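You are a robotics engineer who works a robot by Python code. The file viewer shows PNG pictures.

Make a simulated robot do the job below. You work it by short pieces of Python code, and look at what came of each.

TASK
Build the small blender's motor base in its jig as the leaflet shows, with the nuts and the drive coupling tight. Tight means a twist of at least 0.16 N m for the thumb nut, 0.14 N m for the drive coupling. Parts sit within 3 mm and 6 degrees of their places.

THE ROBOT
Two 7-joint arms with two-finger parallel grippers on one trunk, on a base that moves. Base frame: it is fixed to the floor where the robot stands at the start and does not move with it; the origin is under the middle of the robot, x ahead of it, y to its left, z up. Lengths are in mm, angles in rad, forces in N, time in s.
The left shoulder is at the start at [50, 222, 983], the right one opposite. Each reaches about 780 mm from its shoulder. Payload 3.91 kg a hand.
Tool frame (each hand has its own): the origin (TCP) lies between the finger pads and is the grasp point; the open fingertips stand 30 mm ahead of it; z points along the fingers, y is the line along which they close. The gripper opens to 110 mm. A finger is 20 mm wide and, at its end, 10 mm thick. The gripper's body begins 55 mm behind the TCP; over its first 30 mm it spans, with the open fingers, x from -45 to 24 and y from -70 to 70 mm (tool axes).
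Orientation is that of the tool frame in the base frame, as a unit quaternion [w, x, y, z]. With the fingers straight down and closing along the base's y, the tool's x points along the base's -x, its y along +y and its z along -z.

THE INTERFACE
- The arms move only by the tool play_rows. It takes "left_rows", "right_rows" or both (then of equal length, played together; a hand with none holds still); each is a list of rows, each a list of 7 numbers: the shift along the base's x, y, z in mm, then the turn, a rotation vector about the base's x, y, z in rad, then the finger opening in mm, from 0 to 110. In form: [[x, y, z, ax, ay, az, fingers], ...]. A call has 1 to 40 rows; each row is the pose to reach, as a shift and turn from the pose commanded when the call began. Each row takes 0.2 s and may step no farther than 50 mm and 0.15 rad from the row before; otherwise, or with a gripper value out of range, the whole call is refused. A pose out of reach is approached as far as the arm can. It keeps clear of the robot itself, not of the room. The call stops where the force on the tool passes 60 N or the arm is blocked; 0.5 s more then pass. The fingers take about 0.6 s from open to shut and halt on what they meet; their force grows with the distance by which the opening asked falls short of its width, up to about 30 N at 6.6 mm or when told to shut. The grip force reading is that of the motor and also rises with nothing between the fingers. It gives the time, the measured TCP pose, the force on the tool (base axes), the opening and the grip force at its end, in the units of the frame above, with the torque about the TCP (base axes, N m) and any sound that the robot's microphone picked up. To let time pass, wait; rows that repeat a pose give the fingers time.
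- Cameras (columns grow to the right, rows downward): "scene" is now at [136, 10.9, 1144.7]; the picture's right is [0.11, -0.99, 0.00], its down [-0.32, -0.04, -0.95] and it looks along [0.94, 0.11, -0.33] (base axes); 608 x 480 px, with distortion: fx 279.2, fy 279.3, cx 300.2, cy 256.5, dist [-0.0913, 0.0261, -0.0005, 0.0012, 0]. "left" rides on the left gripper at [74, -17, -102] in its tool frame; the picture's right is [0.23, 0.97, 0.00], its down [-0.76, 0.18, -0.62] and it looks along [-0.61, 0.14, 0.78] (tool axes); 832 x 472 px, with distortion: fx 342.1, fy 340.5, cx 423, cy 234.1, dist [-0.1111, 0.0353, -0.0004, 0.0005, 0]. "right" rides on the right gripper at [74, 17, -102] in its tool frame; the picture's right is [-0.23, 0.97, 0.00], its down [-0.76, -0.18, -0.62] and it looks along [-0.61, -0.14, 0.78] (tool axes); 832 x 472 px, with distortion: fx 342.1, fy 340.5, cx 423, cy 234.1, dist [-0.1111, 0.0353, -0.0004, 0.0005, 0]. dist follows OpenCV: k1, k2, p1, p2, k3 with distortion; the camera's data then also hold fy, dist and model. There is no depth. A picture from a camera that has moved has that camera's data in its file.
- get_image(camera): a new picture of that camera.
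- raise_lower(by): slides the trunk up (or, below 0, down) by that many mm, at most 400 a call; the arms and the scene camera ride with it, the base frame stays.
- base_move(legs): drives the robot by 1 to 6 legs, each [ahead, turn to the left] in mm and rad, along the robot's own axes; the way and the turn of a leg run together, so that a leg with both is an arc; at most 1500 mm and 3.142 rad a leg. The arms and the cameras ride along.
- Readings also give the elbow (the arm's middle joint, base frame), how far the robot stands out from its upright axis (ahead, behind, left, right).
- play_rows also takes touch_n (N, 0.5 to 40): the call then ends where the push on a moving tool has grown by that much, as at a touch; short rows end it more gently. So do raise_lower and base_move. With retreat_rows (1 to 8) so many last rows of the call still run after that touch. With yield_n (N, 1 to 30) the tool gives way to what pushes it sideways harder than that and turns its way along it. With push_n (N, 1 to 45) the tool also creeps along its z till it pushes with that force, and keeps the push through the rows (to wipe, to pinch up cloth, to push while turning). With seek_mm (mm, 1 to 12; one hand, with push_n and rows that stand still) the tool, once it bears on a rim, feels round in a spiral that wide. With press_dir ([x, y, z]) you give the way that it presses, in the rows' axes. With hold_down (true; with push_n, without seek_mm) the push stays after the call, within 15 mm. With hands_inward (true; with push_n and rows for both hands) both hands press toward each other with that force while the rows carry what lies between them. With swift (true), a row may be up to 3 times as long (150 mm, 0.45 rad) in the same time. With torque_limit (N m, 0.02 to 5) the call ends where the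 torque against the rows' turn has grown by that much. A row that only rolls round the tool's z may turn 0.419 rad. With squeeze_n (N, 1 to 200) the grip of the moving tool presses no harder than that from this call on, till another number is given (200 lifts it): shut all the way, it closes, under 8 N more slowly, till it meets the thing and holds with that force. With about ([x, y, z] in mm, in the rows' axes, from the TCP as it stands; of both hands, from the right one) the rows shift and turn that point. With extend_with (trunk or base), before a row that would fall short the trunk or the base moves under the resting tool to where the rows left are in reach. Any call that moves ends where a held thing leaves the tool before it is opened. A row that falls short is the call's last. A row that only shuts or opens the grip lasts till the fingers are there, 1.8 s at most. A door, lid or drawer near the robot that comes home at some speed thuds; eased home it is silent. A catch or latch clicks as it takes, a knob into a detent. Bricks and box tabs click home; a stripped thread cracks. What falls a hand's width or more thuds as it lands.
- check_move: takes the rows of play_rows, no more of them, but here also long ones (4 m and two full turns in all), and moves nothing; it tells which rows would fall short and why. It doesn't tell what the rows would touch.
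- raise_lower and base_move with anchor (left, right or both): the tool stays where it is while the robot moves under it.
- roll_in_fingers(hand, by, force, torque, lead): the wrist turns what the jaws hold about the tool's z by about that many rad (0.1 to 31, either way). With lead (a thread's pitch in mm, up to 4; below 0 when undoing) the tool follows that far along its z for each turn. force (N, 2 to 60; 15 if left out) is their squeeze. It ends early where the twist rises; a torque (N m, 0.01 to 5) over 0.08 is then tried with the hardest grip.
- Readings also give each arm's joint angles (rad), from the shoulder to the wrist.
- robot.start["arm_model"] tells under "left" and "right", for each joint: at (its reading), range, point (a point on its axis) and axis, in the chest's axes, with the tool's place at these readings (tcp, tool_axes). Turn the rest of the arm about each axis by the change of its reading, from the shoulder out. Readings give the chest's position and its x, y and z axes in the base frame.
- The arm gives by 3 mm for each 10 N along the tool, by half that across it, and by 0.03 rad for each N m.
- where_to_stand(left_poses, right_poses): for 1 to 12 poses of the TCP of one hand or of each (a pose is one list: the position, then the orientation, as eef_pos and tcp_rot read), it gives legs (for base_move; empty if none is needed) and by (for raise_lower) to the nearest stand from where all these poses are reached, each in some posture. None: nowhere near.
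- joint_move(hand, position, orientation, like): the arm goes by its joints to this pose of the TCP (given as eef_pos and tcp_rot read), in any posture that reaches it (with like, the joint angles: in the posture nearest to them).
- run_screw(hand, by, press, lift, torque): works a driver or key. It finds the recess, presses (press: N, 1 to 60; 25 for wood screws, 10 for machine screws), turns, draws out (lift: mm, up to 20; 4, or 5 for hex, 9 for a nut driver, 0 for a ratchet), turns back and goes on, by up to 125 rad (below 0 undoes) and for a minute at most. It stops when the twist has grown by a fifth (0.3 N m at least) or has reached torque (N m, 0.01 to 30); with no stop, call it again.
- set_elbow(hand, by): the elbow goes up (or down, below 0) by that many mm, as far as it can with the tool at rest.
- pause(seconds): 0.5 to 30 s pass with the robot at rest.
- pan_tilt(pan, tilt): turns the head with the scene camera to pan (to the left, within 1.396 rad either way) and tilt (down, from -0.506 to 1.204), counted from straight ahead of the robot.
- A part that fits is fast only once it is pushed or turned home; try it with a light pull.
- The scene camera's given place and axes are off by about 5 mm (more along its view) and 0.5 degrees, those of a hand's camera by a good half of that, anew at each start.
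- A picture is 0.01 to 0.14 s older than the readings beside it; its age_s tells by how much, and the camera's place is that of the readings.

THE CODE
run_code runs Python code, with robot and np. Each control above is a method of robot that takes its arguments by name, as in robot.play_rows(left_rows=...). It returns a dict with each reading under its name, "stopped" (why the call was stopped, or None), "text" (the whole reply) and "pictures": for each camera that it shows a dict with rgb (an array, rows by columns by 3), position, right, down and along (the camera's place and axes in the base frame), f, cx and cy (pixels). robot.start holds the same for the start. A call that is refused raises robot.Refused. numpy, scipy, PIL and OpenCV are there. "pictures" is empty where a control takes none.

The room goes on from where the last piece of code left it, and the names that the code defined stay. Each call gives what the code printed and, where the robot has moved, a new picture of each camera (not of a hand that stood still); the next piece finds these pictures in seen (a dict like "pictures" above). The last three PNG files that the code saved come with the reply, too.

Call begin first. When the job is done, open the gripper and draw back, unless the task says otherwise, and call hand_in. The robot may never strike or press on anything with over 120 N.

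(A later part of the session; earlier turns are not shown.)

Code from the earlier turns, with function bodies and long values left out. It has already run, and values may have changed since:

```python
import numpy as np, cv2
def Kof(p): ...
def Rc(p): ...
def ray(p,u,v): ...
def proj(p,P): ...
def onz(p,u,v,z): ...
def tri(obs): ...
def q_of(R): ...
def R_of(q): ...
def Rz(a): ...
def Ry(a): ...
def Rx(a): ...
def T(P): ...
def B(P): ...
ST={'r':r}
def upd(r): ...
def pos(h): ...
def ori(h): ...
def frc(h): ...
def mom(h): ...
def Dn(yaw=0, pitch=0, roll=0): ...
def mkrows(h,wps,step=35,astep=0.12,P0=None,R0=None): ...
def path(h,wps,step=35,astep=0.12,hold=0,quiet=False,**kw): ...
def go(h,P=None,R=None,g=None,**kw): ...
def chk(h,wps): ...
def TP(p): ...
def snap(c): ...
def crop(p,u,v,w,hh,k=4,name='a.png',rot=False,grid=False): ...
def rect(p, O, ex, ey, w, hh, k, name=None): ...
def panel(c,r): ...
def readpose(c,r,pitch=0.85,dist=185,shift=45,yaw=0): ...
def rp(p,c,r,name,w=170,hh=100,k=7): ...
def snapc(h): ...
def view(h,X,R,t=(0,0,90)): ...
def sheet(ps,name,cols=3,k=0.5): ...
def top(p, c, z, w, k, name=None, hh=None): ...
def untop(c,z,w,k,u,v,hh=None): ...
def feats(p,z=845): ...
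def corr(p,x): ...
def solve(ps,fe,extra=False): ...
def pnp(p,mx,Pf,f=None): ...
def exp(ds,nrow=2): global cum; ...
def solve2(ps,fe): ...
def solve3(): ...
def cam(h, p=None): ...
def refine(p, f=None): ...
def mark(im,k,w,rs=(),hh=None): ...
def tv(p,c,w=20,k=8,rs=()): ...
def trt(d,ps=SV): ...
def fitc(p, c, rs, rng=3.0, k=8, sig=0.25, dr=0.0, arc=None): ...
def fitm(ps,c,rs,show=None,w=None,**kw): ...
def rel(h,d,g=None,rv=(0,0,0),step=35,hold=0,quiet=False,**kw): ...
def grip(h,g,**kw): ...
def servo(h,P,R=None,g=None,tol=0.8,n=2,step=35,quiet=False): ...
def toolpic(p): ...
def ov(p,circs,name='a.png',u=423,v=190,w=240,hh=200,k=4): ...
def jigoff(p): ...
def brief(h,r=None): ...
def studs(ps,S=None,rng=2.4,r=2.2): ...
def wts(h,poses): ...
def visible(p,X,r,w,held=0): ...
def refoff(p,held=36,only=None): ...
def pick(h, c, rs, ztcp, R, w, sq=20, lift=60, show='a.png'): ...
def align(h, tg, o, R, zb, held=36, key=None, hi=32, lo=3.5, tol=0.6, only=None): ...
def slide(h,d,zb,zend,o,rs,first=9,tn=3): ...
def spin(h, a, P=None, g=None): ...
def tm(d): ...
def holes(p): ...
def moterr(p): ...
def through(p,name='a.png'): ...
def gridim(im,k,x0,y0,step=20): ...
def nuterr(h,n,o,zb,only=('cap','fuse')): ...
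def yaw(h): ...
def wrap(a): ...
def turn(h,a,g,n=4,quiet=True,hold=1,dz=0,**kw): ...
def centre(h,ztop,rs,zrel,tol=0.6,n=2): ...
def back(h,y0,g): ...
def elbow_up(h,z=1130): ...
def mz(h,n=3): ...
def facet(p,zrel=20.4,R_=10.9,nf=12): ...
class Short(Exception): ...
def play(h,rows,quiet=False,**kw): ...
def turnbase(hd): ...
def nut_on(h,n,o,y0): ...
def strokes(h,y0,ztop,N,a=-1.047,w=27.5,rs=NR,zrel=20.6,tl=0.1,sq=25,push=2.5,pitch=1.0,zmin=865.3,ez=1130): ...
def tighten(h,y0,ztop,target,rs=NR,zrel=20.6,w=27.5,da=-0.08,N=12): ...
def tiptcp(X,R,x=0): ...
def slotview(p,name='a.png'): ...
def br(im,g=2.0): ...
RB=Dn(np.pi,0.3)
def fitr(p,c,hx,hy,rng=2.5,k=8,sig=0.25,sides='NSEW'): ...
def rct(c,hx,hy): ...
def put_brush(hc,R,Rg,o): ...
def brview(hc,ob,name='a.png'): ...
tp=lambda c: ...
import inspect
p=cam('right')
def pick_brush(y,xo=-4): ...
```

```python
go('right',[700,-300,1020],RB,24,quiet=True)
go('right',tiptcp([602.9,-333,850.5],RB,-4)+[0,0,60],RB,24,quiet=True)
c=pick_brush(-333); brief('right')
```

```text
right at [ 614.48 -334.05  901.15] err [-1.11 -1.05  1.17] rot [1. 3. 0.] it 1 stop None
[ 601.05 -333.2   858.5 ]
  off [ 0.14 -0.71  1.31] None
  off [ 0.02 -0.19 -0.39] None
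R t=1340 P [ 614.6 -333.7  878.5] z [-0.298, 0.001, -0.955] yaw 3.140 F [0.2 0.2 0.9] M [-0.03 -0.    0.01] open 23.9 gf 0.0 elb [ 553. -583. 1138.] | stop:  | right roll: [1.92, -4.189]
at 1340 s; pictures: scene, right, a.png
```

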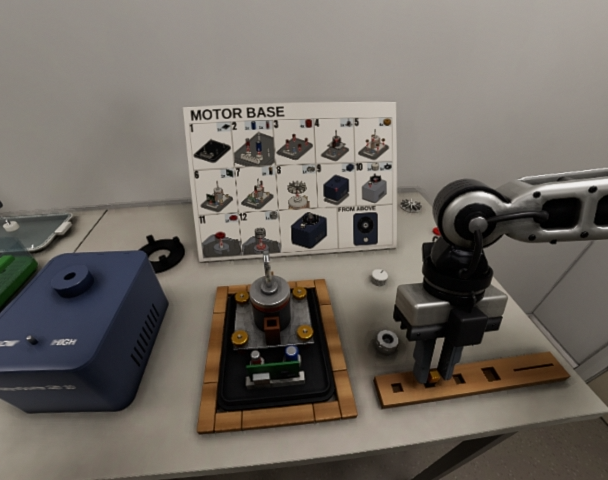

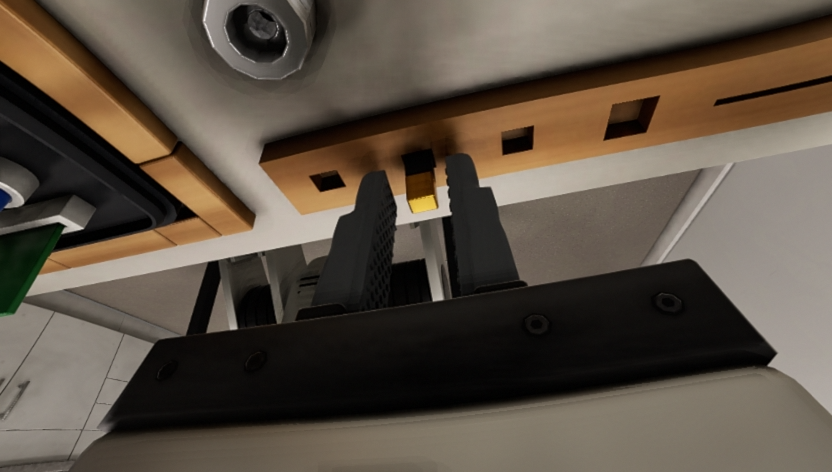

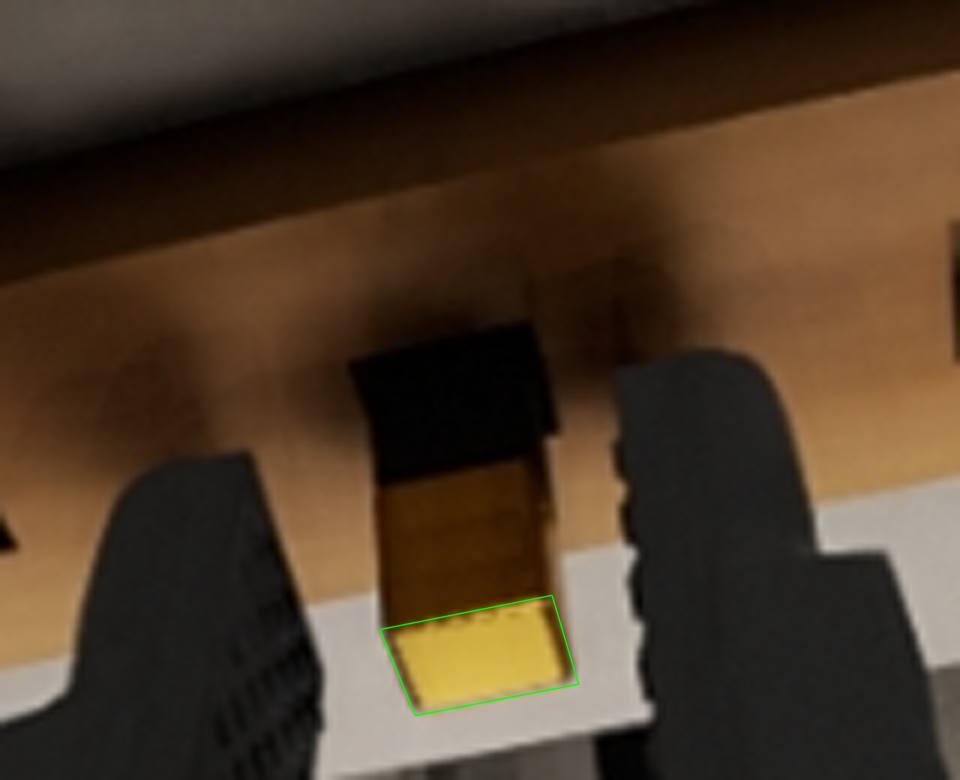

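```python
print(c)
grip('right',0,squeeze_n=25); p=cam('right'); c=fitr(p,c,4.9,5.9,sides='NSW'); o=p['Rt'].T@(c-p['tcp']); Rg=p['Rt']; print('in hand',o)
a=ov(p,[rct(c,5,6),rct(c-[0,0,34.1],5,6)],None,w=120,hh=130,v=160,k=5)
rel('right',[0,0,12],step=3,quiet=True); rel('right',[0,0,50],step=12,hold=1)
p=cam('right'); c=p['tcp']+p['Rt']@o
b=ov(p,[rct(c,5,6),rct(c-[0,0,34.1],5,6)],None,w=120,hh=130,v=160,k=5); b2=ov(p,[],None,w=120,hh=130,v=160,k=5); sheet([a,b,b2],'a.png',3,1)
```

```text
[ 601.7  -333.45  858.5 ]
R t=1341 P [ 614.6 -333.3  878.5] z [-0.291, -0.003, -0.957] yaw 3.137 F [0.1 0.2 0.3] M [0.01 0.01 0.02] open 10.9 gf 20.8 elb [ 552. -582. 1138.] | stop:  | right roll: [1.92, -4.189]
in hand [-6.75 -0.26 23.25]
R t=1344 P [ 614.3 -333.4  939.4] z [-0.293, -0.003, -0.956] yaw 3.139 F [-0.3 -0.3  0.7] M [-0.04 -0.03  0.03] open 10.9 gf 20.8 elb [ 538. -589. 1158.] | stop:  | right roll: [2.094, -4.189]
at 1344 s; pictures: scene, right, a.png
```

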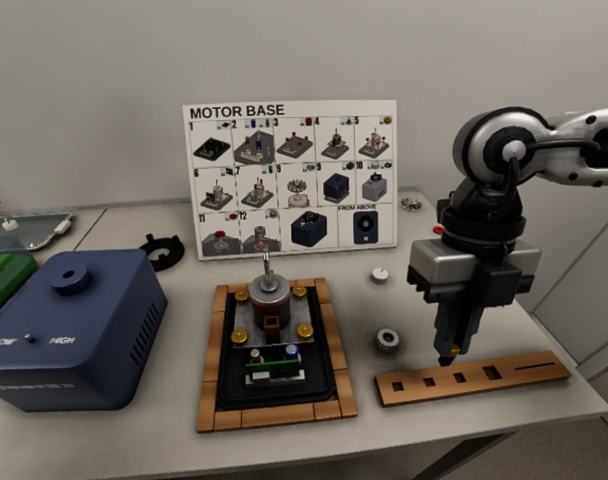

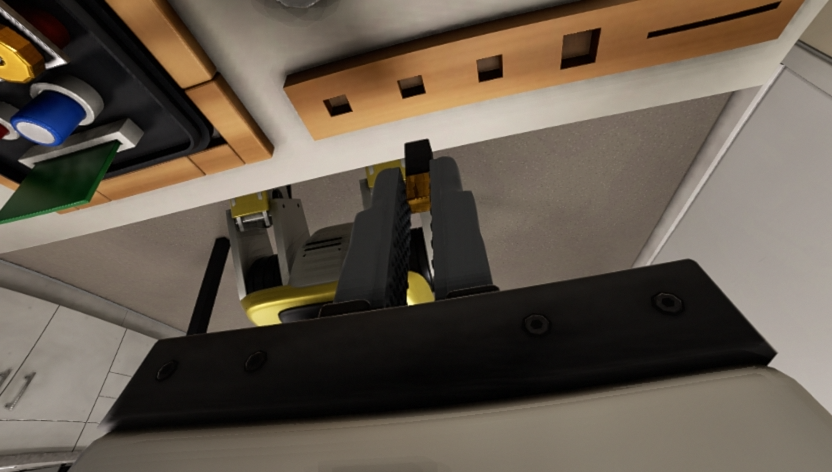

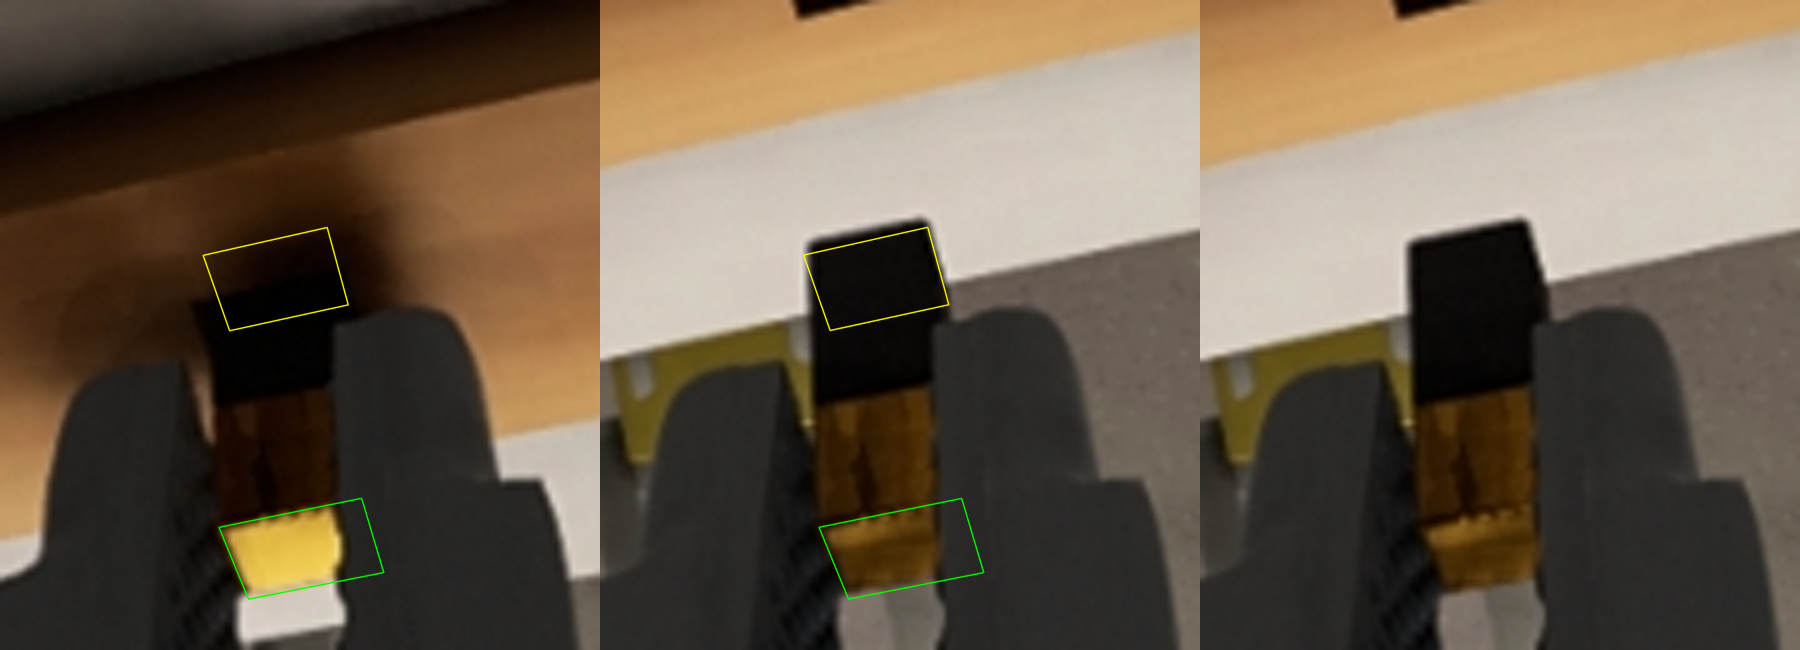

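```python
o=o+[1.0,0,0]
RF=Dn(0,0.3); hc=np.array([684,-128.1,895.4])
ob=o+Rg.T@[0,0,-34.1]; print(ob, hc+[0,0,100]-RF@ob)
r=chk('right',[([640,-300,1020],RB),([660,-250,1030],Dn(-np.pi/2,0.3)),([665,-200,1045],RF),(hc+[0,0,100]-RF@ob,RF)])
r=chk('right',[([640,-300,1020],RB),([660,-250,1030],Dn(-np.pi/2,0.3)),([665,-200,1000],RF),(hc+[0,0,30]-RF@ob,RF),(hc+[0,0,-18]-RF@ob,RF)])
```

```text
[ 4.2  -0.44 55.87] [ 671.5  -127.66 1050.01]
right hand would fall short: row 24, 25, 26 (row 24: joint 1, 3, 7 at its end (1 is at the shoulder); short by 2.0 mm and 0.873 rad; another posture of the arm reaches the last pose; with extend_with the robot looks for a place from which the rows are in reach)
right hand would fall short: row 24, 25, 26, 27 (row 24: joint 3, 7 at its end (1 is at the shoulder); short by 2.0 mm and 0.908 rad; another posture of the arm reaches the last pose; with extend_with the robot looks for a place from which the rows are in reach)
at 1344 s; pictures: scene
```

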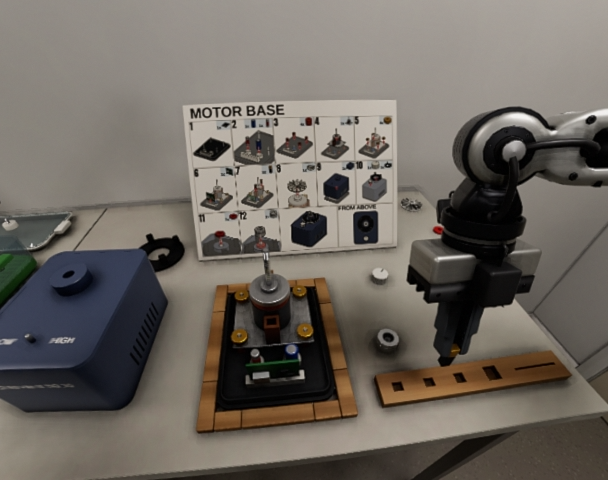

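```python
print(ST['r']['right_joints'] if 'right_joints' in ST['r'] else [k for k in ST['r']])
r=chk('right',[([640,-300,1020],RB),([660,-250,1030],Dn(np.pi/2,0.3)),([665,-200,1045],RF),(hc+[0,0,100]-RF@ob,RF)])
r=chk('right',[([640,-300,1020],RB),([660,-250,1030],Dn(np.pi/2,0.3)),([665,-200,1000],RF),(hc+[0,0,30]-RF@ob,RF),(hc+[0,0,-18]-RF@ob,RF)])
print([j['range'] for j in robot.start['arm_model']['right']['joints']] if 'joints' in robot.start['arm_model']['right'] else robot.start['arm_model']['right'])
```

```text
['stopped', 'text', 'clock', 'left_eef_pos', 'left_tcp_rot', 'left_contact_force', 'left_moment', 'left_opening', 'left_finger_force', 'left_joint angles', 'left_elbow', 'right_eef_pos', 'right_tcp_rot', 'right_contact_force', 'right_moment', 'right_opening', 'right_finger_force', 'right_joint angles', 'right_elbow', "right joints allow a turn about the tool's z of", 'trunk travel left (down, up)', 'robot x, y, heading', 'stands out', 'chest position', 'chest axes', 'head pan, tilt', 'pictures']
right hand would fall short: row 18, 19, 20, 21, 22, 23, 24, 25, 26 (row 18: joint 1, 3, 7 at its end (1 is at the shoulder); short by 1.0 mm and 0.052 rad; another posture of the arm reaches the last pose; with extend_with the robot looks for a place from which the rows are in reach)
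right hand would fall short: row 18, 19, 20, 21, 22, 23, 24, 25, 26, 27 (row 18: joint 3, 7 at its end (1 is at the shoulder); short by 4.0 mm and 0.105 rad; another posture of the arm reaches the last pose; with extend_with the robot looks for a place from which the rows are in reach)
{'at': [2.51956, 0.65206, -1.75022, 1.50133, -0.81943, 2.00992, -2.18794], 'range': [[-1.15192, 2.96706], [-0.40143, 2.56563], [-2.56563, 2.56563], [0.03491, 2.51327], [-2.86234, 2.86234], [-2.00713, 2.00713], [-3.00197, 3.00197]], 'point': [[50.0, -157.8, 0.0], [50.0, -222.2, 0.0], [91.4, -276.4, 57.7], [197.7, -387.2, 199.9], [254.5, -332.3, 251.4], [357.1, -187.8, 334.7], [357.1, -187.8, 279.7]], 'axis': [[0.0, -1.0, 0.0], [0.8127, 0.0, -0.5827], [0.4632, -0.6068, 0.646], [-0.7366, 0.1418, 0.6613], [0.5239, 0.7381, 0.4252], [-0.8154, 0.5788, -0.0001], [0.0002, 0.0, -1.0]], 'slides': [False, False, False, False, False, False, False], 'tcp': [357.2, -187.8, 144.7], 'tool_axes': [[-1.0, 0.0001, -0.0002], [0.0001, 1.0, 0.0], [0.0002, 0.0, -1.0]]}
at 1344 s; pictures: scene
```

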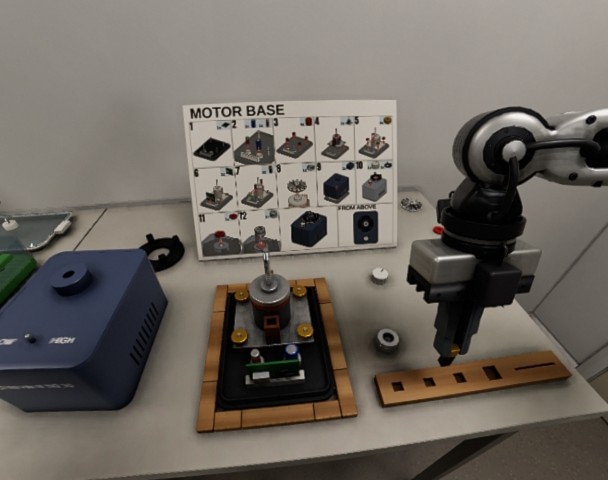

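```python
print(ST['r']['right_joint angles'])
def chk2(h,wps):
    r=robot.check_move(**{h+'_rows':mkrows(h,wps,step=48,astep=.145)}); return r['text'][:230]
H1=hc+[0,0,40]-RF@ob; H0=hc+[0,0,-18]-RF@ob; print(H1)
for S in ([760,-300,990],[720,-240,980],[700,-300,980],[780,-240,1000]):
    print(S,chk2('right',[(S,RB),(S,Dn(-np.pi/2,0.3)),(S,RF)]))
    print('   ',chk2('right',[(S,RB),(S,Dn(-np.pi/2,0.3)),(S,RF),([670,-220,995],RF),(H1,RF),(H0,RF)]))
```

```text
[2.079, 0.967, -1.981, 2.217, -1.065, 1.545, 1.143]
[ 671.5  -127.66  990.01]
[760, -300, 990] right hand would fall short: row 26 (row 26: joint 3, 7 at its end (1 is at the shoulder); short by 2.0 mm and 0.855 rad; another posture of the arm reaches the last pose; with extend_with the robot looks for a place from which th
    right hand would fall short: row 26, 27, 28, 29, 30, 31, 32, 33 (row 26: joint 3, 7 at its end (1 is at the shoulder); short by 2.0 mm and 0.855 rad; another posture of the arm reaches the last pose; with extend_with the robot loo
[720, -240, 980] right hand would fall short: row 26 (row 26: joint 3, 7 at its end (1 is at the shoulder); short by 1.0 mm and 0.96 rad; another posture of the arm reaches the last pose; with extend_with the robot looks for a place from which the
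    right hand would fall short: row 26, 27, 28, 29, 30, 31, 32 (row 26: joint 3, 7 at its end (1 is at the shoulder); short by 1.0 mm and 0.96 rad; another posture of the arm reaches the last pose; with extend_with the robot looks fo
[700, -300, 980] right hand would fall short: row 25 (row 25: joint 3, 7 at its end (1 is at the shoulder); short by 1.0 mm and 0.995 rad; another posture of the arm reaches the last pose; with extend_with the robot looks for a place from which th
    right hand would fall short: row 25, 26, 27, 28, 29, 30, 31 (row 25: joint 3, 7 at its end (1 is at the shoulder); short by 1.0 mm and 0.995 rad; another posture of the arm reaches the last pose; with extend_with the robot looks f
[780, -240, 1000] right hand would fall short: row 27 (row 27: joint 3, 7 at its end (1 is at the shoulder); short by 1.0 mm and 0.838 rad; another posture of the arm reaches the last pose; with extend_with the robot looks for a place from which th
    right hand would fall short: row 27, 28, 29, 30, 31, 32, 33, 34 (row 27: joint 3, 7 at its end (1 is at the shoulder); short by 1.0 mm and 0.838 rad; another posture of the arm reaches the last pose; with extend_with the robot loo
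at 1344 s; pictures: scene
```

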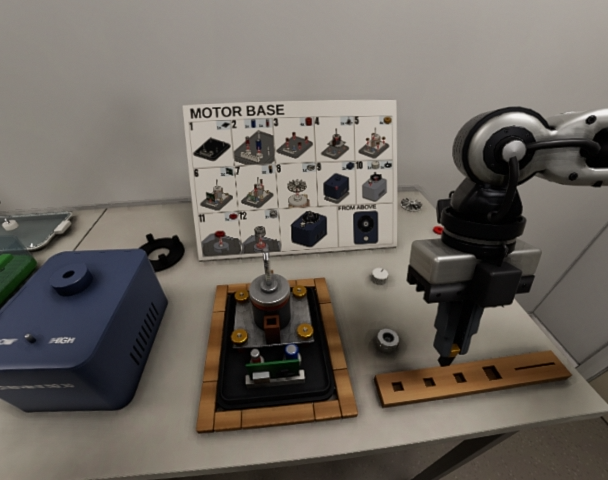

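```python
path('right',[([650,-310,1000],RB),([690,-260,1010],Dn(-np.pi/2,0.3))])
print(chk2('right',[([670,-210,1010],RF),(H1+[0,0,20],RF),(H0,RF)]))
print(chk2('right',[([670,-210,1010],RF),(hc+[0,0,100]-RF@ob,RF),(H0,RF)]))
```

```text
R t=1348 P [ 690.6 -259.3 1010.7] z [0.002, -0.3, -0.954] yaw -1.568 F [ 0.3 -0.6 -0.1] M [0.04 0.01 0.  ] open 10.9 gf 20.7 elb [ 612. -483. 1210.] | stop:  | right roll: [3.665, -2.793]
every row is in reach
every row is in reach
at 1348 s; pictures: scene, right
```

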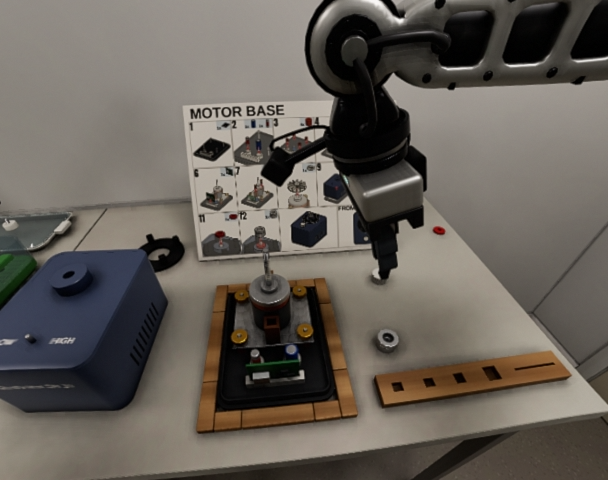

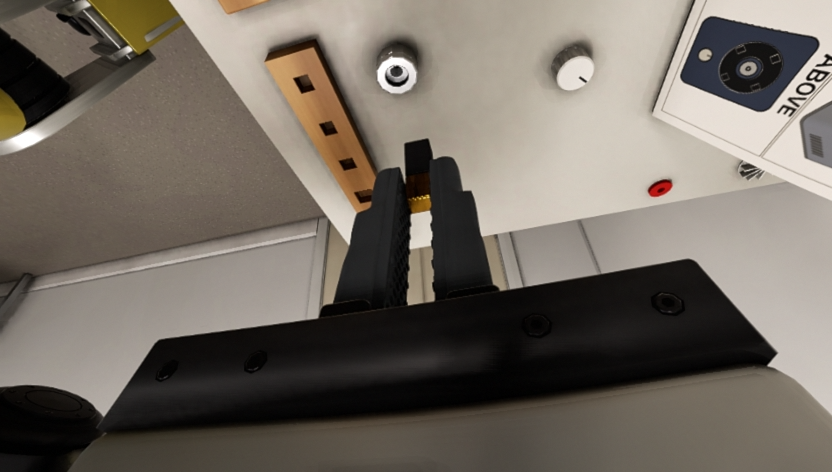

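```python
go('right',[670,-200,1030],RF)
d,ob=put_brush(hc,RF,Rg,o); W=brview(hc,ob,'b.png'); brief('right')
```

```text
R t=1351 P [ 669.2 -201.4 1031.2] z [0.296, 0.001, -0.955] yaw -0.001 F [-0.1 -0.6 -0.3] M [ 0.01 -0.02 -0.01] open 10.9 gf 20.4 elb [ 614. -489. 1194.] | stop:  | right roll: [5.061, -1.396]
hole [-2.3 -0.5  0. ] d [ -0.9    0.52 -16.68]
rim [-1.25 -0.2   0.  ] d [  0.13  -0.77 -10.67]
rim [-1.25 -0.2   0.  ] d [  0.19  -0.78 -10.61]
rim [-1.4 -0.2  0. ] d [  0.08   0.26 -10.37]
bottom [ 682.52 -128.56  905.77] above rim 10.368673838406153
R t=1358 P [ 669.3 -128.7  960.1] z [0.295, 0.007, -0.955] yaw -0.000 F [-0.4  0.4 -1. ] M [ 0.02 -0.01 -0.02] open 10.9 gf 20.9 elb [ 654. -414. 1175.] | stop:  | right roll: [4.363, -1.571]
at 1358 s; pictures: scene, right, a.png, b.png
```

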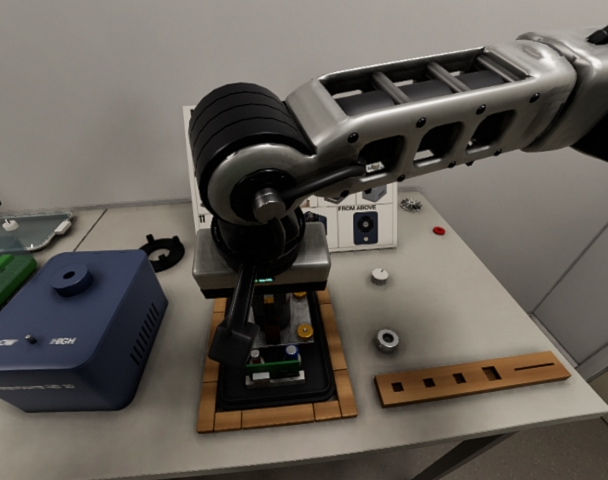

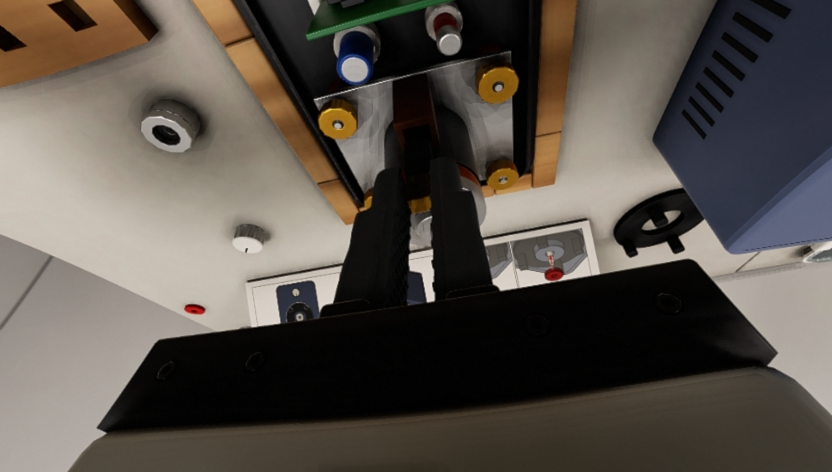

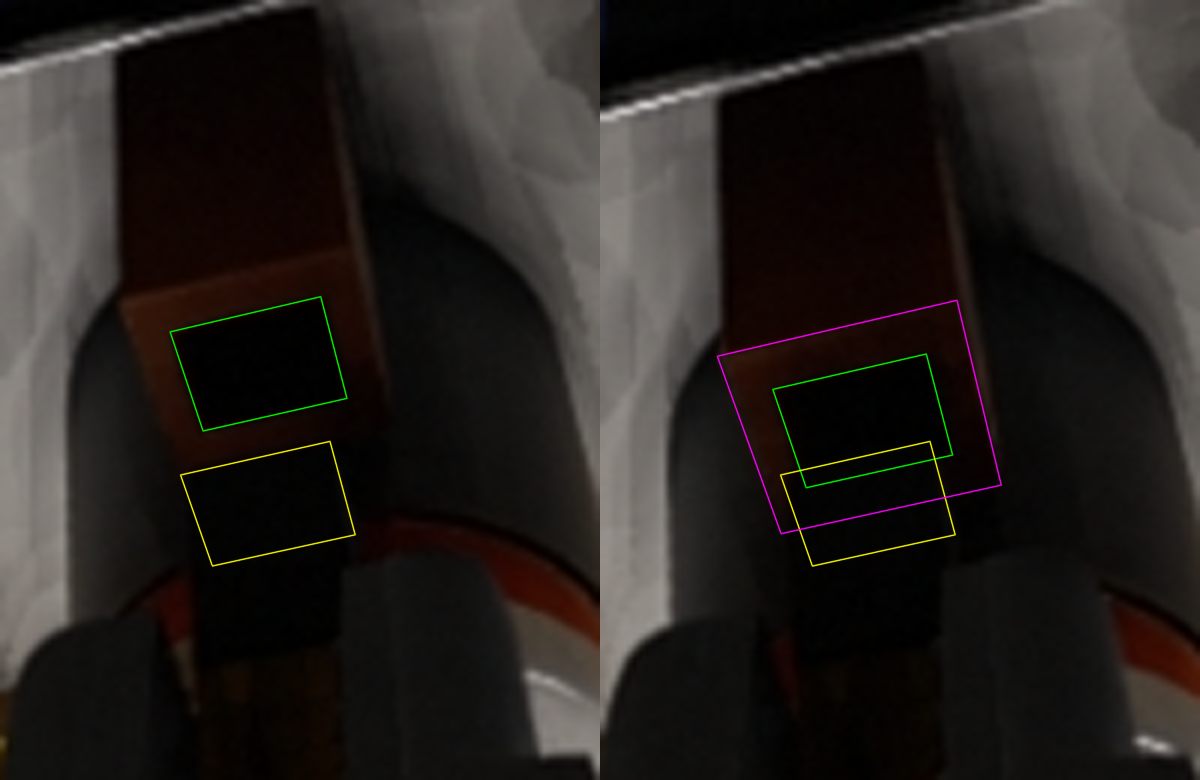

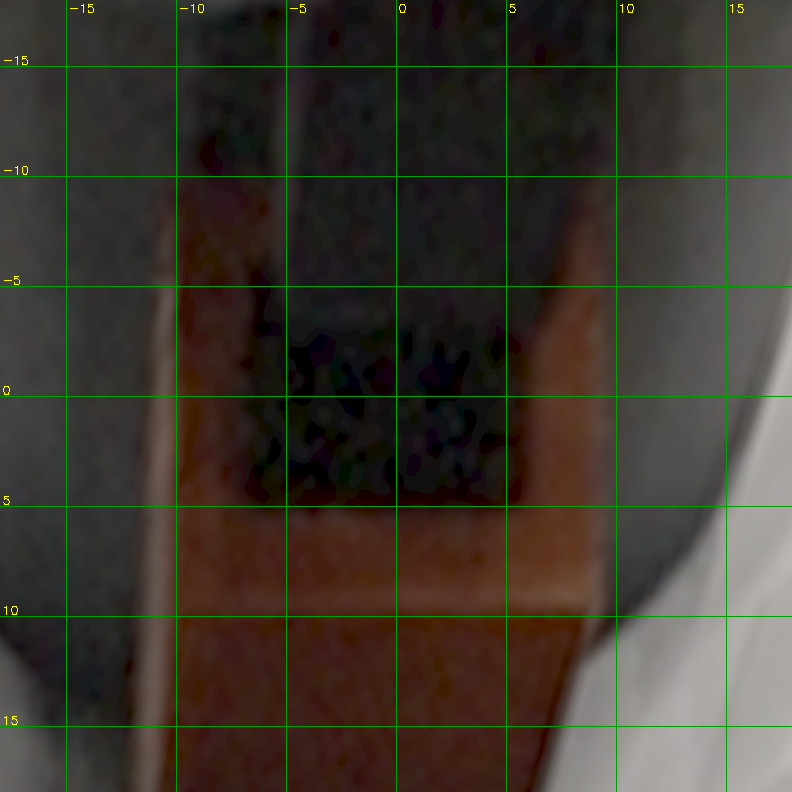

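```python
rel('right',[0.6,0.4,-8.3],step=2,touch_n=2.5,hold=1); W=brview(hc,ob,'b.png')
```

```text
R t=1359 P [ 670.5 -128.   951.6] z [0.295, 0.007, -0.955] yaw -0.000 F [-0.1  0.3  0.2] M [-0.02  0.02  0.01] open 10.9 gf 20.4 elb [ 652. -412. 1169.] | stop:  | right roll: [4.363, -1.571]
bottom [ 683.45 -127.73  896.77] above rim 1.3740611071816602
at 1359 s; pictures: scene, right, b.png
```

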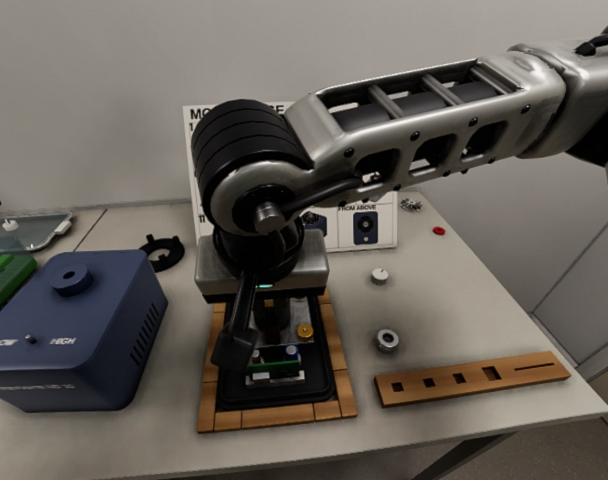

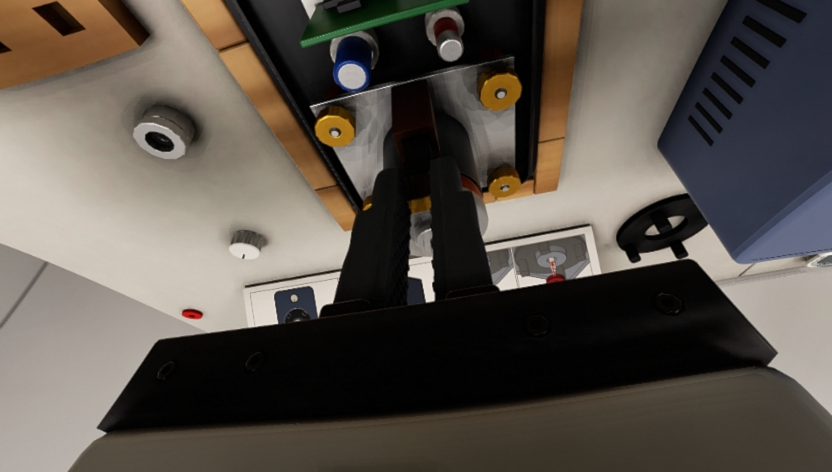

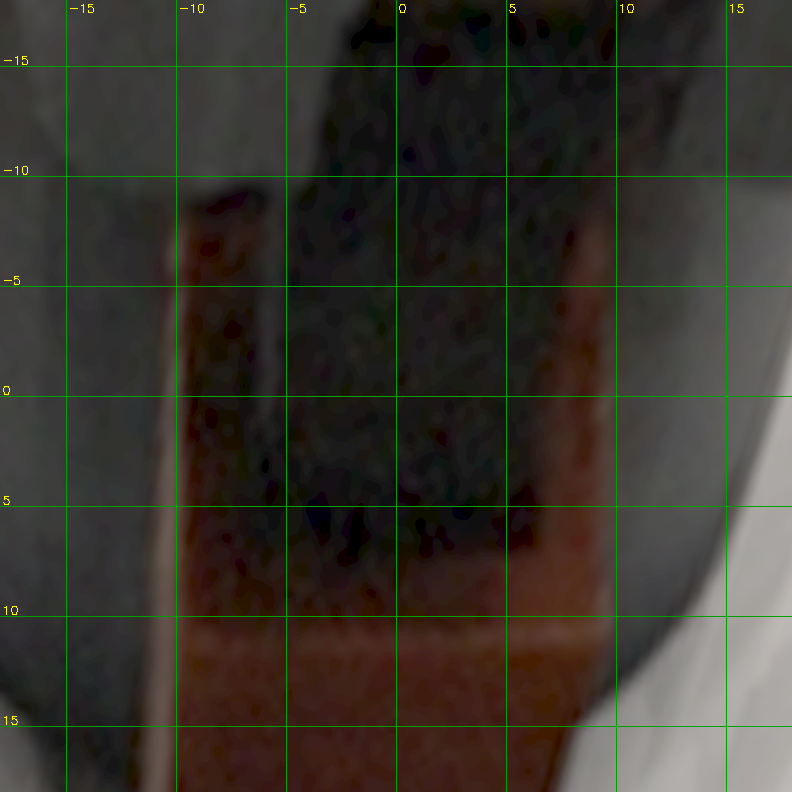

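```python
rel('right',[-0.9,0,-7],step=1,touch_n=3,hold=1); W=brview(hc,ob,'b.png')
```

```text
R t=1361 P [ 670.4 -127.9  948.1] z [0.295, 0.007, -0.955] yaw -0.000 F [-0.5  0.2  1.4] M [0.03 0.04 0.  ] open 10.9 gf 19.9 elb [ 656. -414. 1166.] | stop: stopped in row 8 (right hand): the force on the tool changed by as much as was asked | right roll: [4.363, -1.571]
bottom [ 682.79 -127.77  893.52] above rim -1.8832469101329252
at 1361 s; pictures: scene, right, b.png
```

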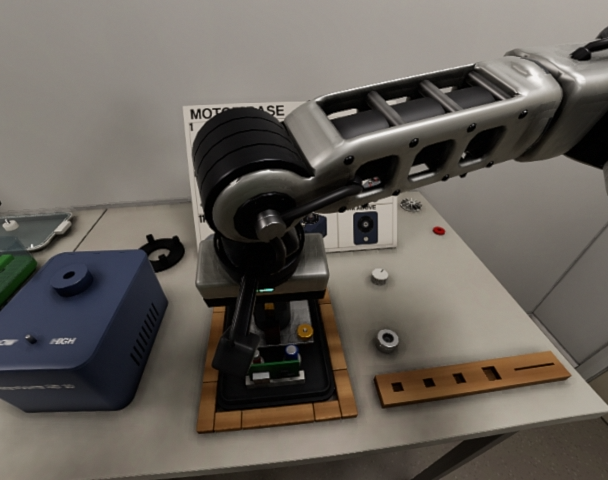

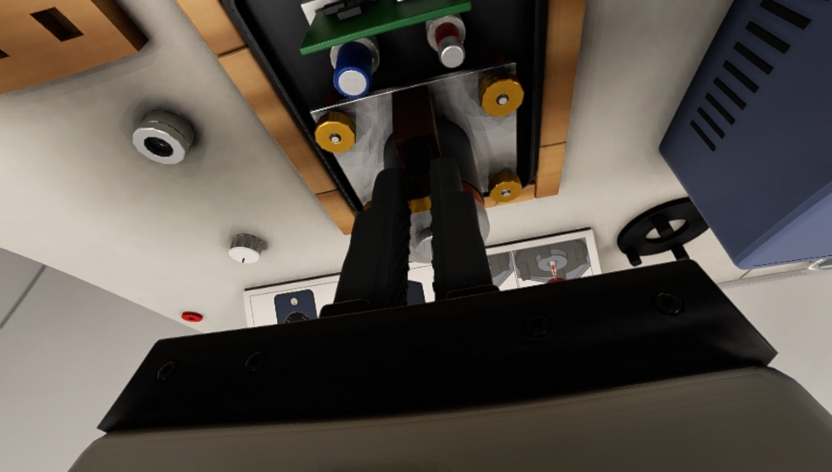

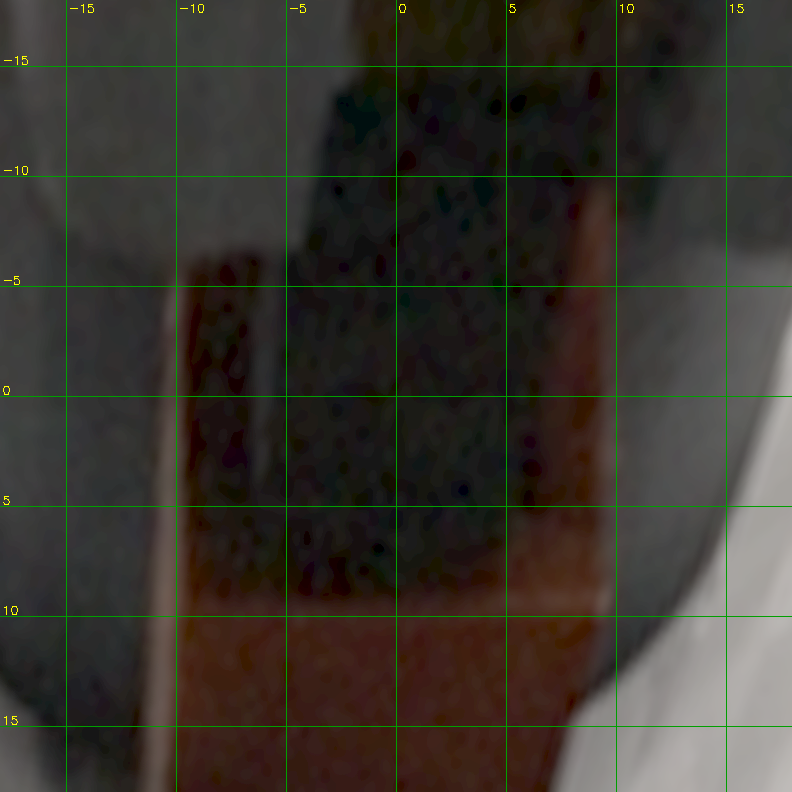

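```python
rel('right',[0.6,0,3],step=1.5,quiet=True); rel('right',[1.0,0,0],hold=1); 
rel('right',[0,0,-9],step=1,touch_n=3,hold=1); W=brview(hc,ob,'b.png')
```

```text
R t=1362 P [ 671.8 -128.4  950.1] z [0.295, 0.007, -0.955] yaw -0.000 F [-0.5  0.5 -0.9] M [-0.02  0.01  0.01] open 10.9 gf 20.5 elb [ 655. -414. 1168.] | stop:  | right roll: [4.363, -1.571]
R t=1364 P [ 673.5 -127.6  946.3] z [0.297, 0.005, -0.955] yaw 0.002 F [ 0.3  0.1 -0.5] M [ 0.01 -0.04  0.03] open 10.9 gf 21.2 elb [ 653. -415. 1168.] | stop: stopped in row 7 (right hand): the force on the tool changed by as much as was asked | right roll: [4.363, -1.571]
bottom [ 685.55 -128.22  891.48] above rim -3.9238552864276244
at 1364 s; pictures: scene, b.png
```

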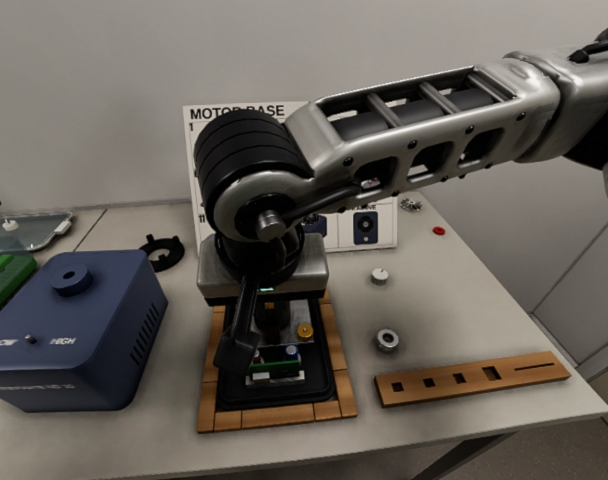

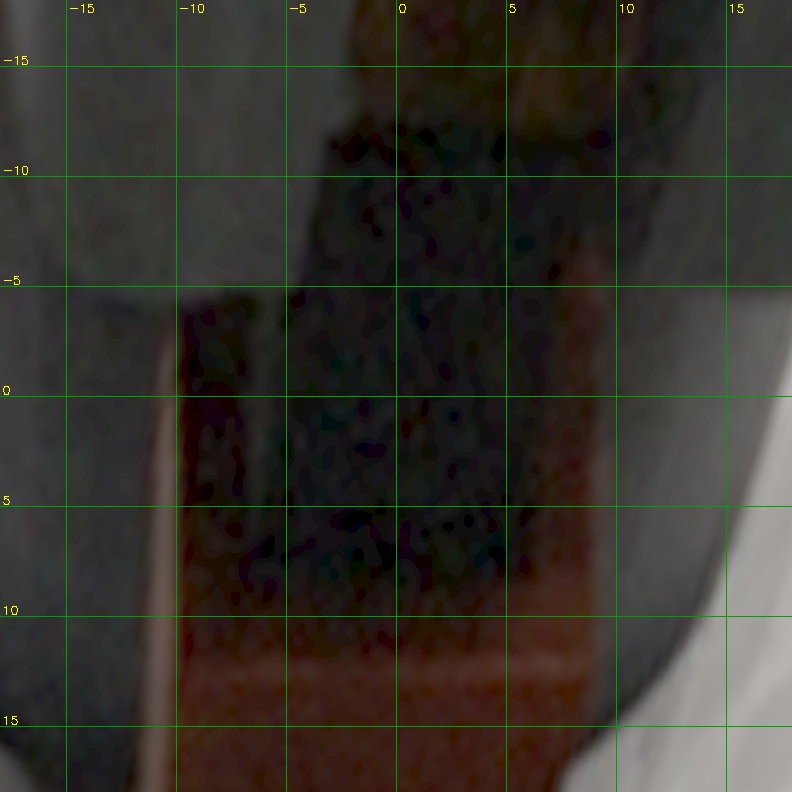

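```python
def avg(h,n=6):
    ps=[cam(h) for i in range(n)]; p=dict(ps[-1]); p['rgb']=np.mean([q['rgb'].astype(float) for q in ps],axis=0); return p
def gam(im,g=0.45,mx=90): return (255*np.clip(im/mx,0,1)**g).astype(np.uint8)
p=avg('right'); p['rgb']=gam(p['rgb'],0.7,60); c=p['tcp']+p['Rt']@o; W=p['tcp']+p['Rt']@ob
a=ov(p,[rct(c,5,6),rct(W,5,6)],None,w=100,hh=130,v=160,k=7); b=ov(p,[],None,w=100,hh=130,v=160,k=7); sheet([a,b],'a.png',2,1)
```

```text
at 1364 s; pictures: a.png
```

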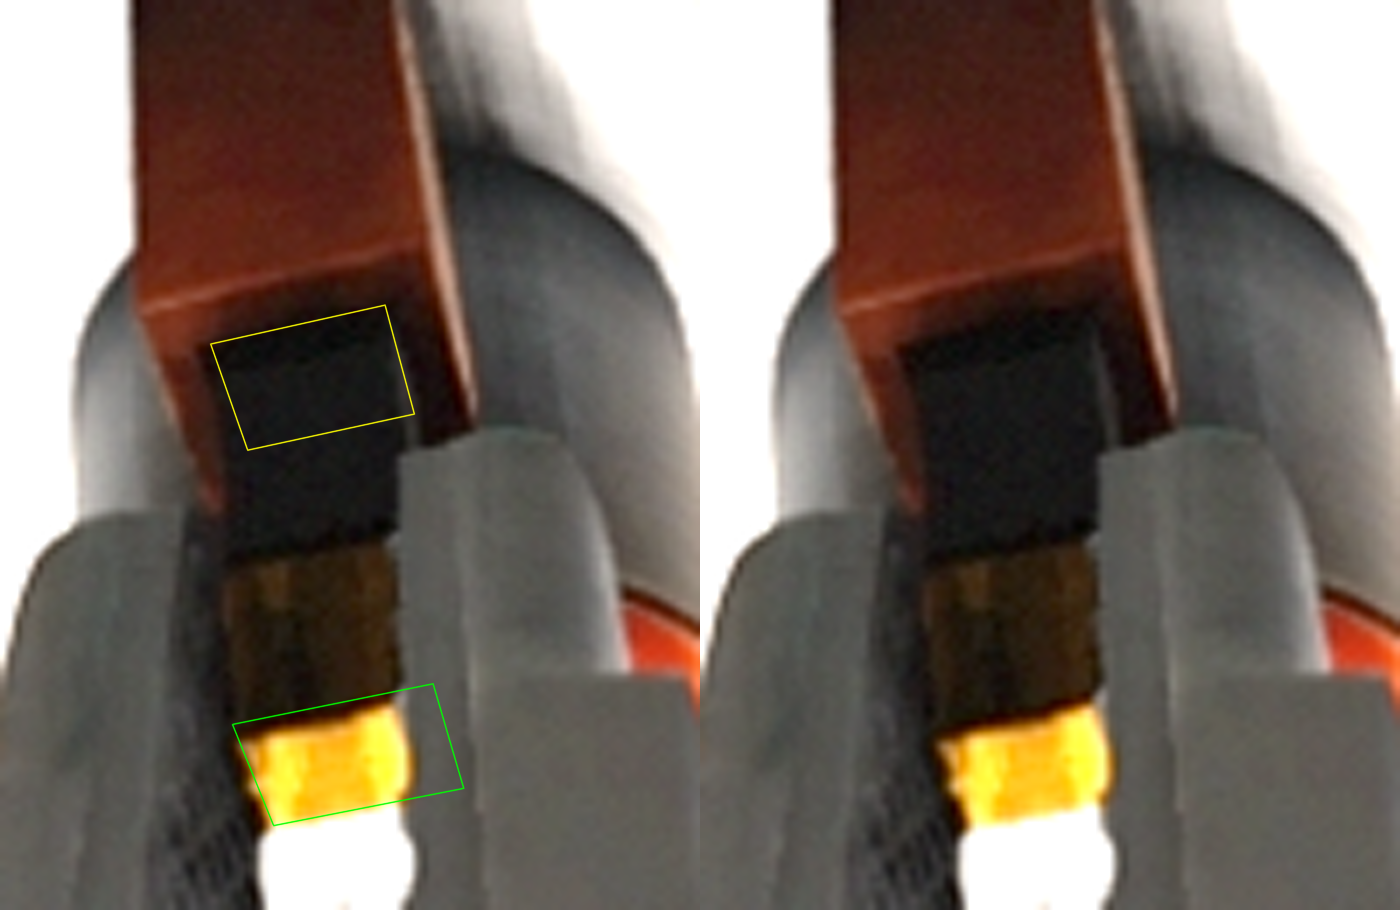

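```python
rel('right',[-0.9,0,0],hold=1,quiet=True)
rel('right',[0,0,-7],step=1,touch_n=6,hold=1)
def brv():
    p=avg('right',4); p['rgb']=gam(p['rgb'],0.7,60); c=p['tcp']+p['Rt']@o; W=p['tcp']+p['Rt']@ob; print(c,W)
    a=ov(p,[rct(c,5,6),rct(W,5,6)],None,w=100,hh=130,v=160,k=7); b=ov(p,[],None,w=100,hh=130,v=160,k=7); sheet([a,b],'a.png',2,1)
brv()
```

```text
R t=1366 P [ 672.2 -129.   940.6] z [0.305, 0.004, -0.952] yaw -0.002 F [ 4.8 -0.5  2.9] M [-0.09 -0.23 -0.02] open 10.9 gf 20.4 elb [ 655. -411. 1166.] | stop:  | right roll: [4.363, -1.571]
[ 684.73 -128.55  921.04] [ 685.23 -128.58  886.94]
at 1366 s; pictures: scene, right, a.png
```

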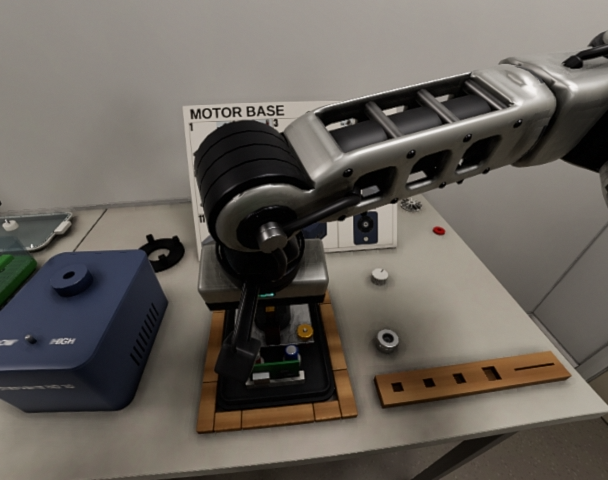

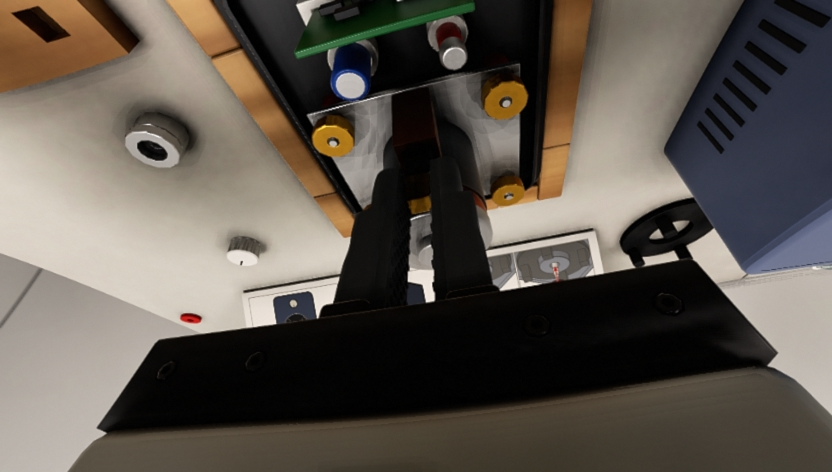

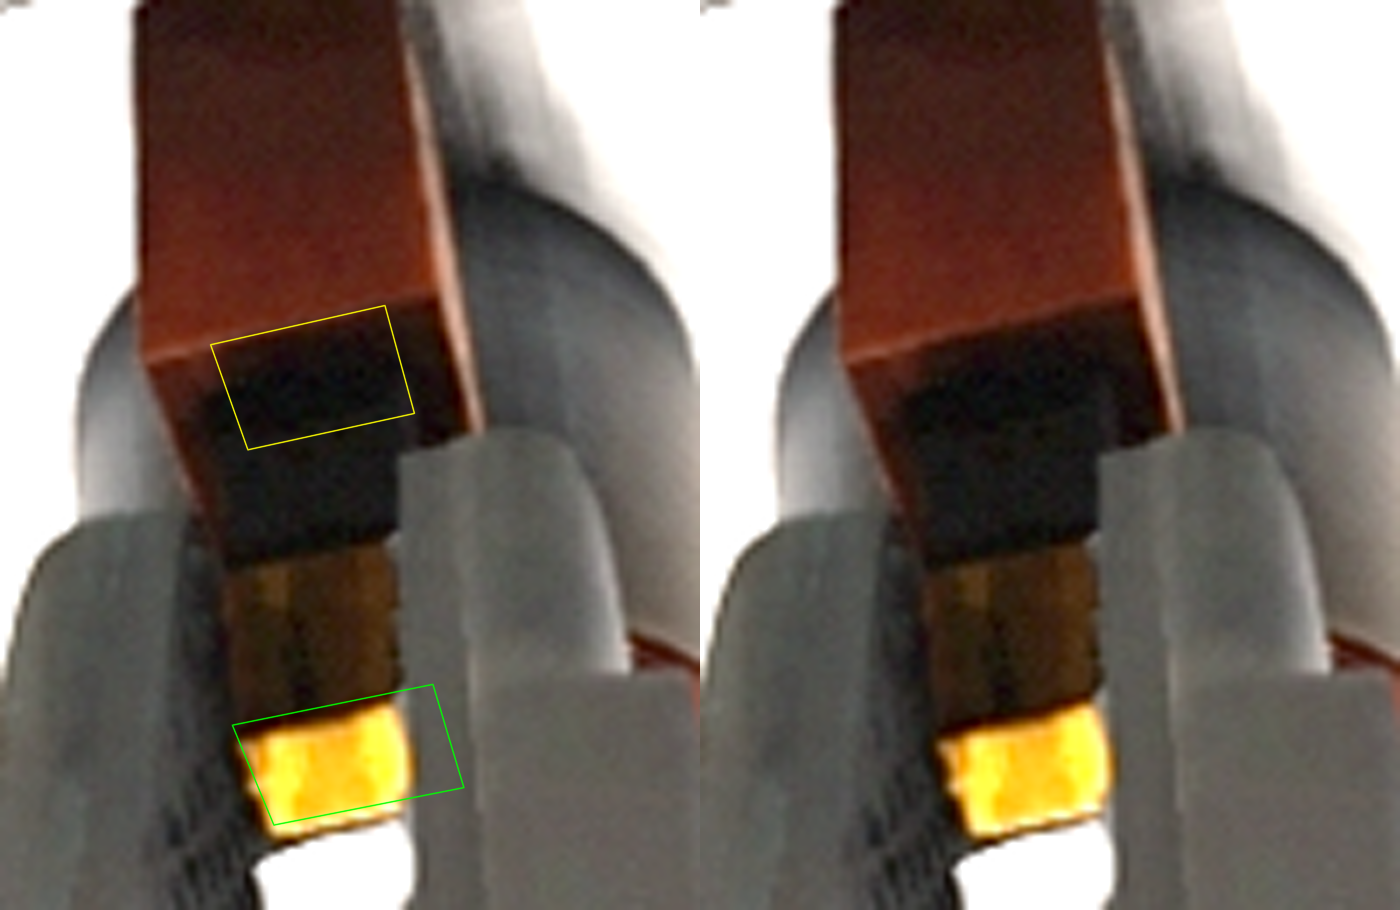

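```python
rel('right',[0.8,0,0],hold=1)
r=rel('right',[0.3,0,-14],step=1,touch_n=9,hold=1); brv()
```

```text
R t=1367 P [ 672.4 -128.9  940.6] z [0.303, 0.004, -0.953] yaw -0.002 F [ 3.3 -0.8  1.9] M [-0.08 -0.19  0.  ] open 10.9 gf 21.3 elb [ 657. -412. 1162.] | stop:  | right roll: [4.363, -1.571]
R t=1370 P [ 671.1 -128.3  929.6] z [0.303, 0.004, -0.953] yaw -0.002 F [ 1.8 -1.3  6.8] M [-0.04 -0.15 -0.03] open 10.9 gf 20.6 elb [ 660. -411. 1158.] | stop:  | right roll: [4.363, -1.571] ; heard: snap
[ 684.07 -128.39  909.87] [ 684.48 -128.38  875.78]
at 1370 s; pictures: scene, right, a.png
```

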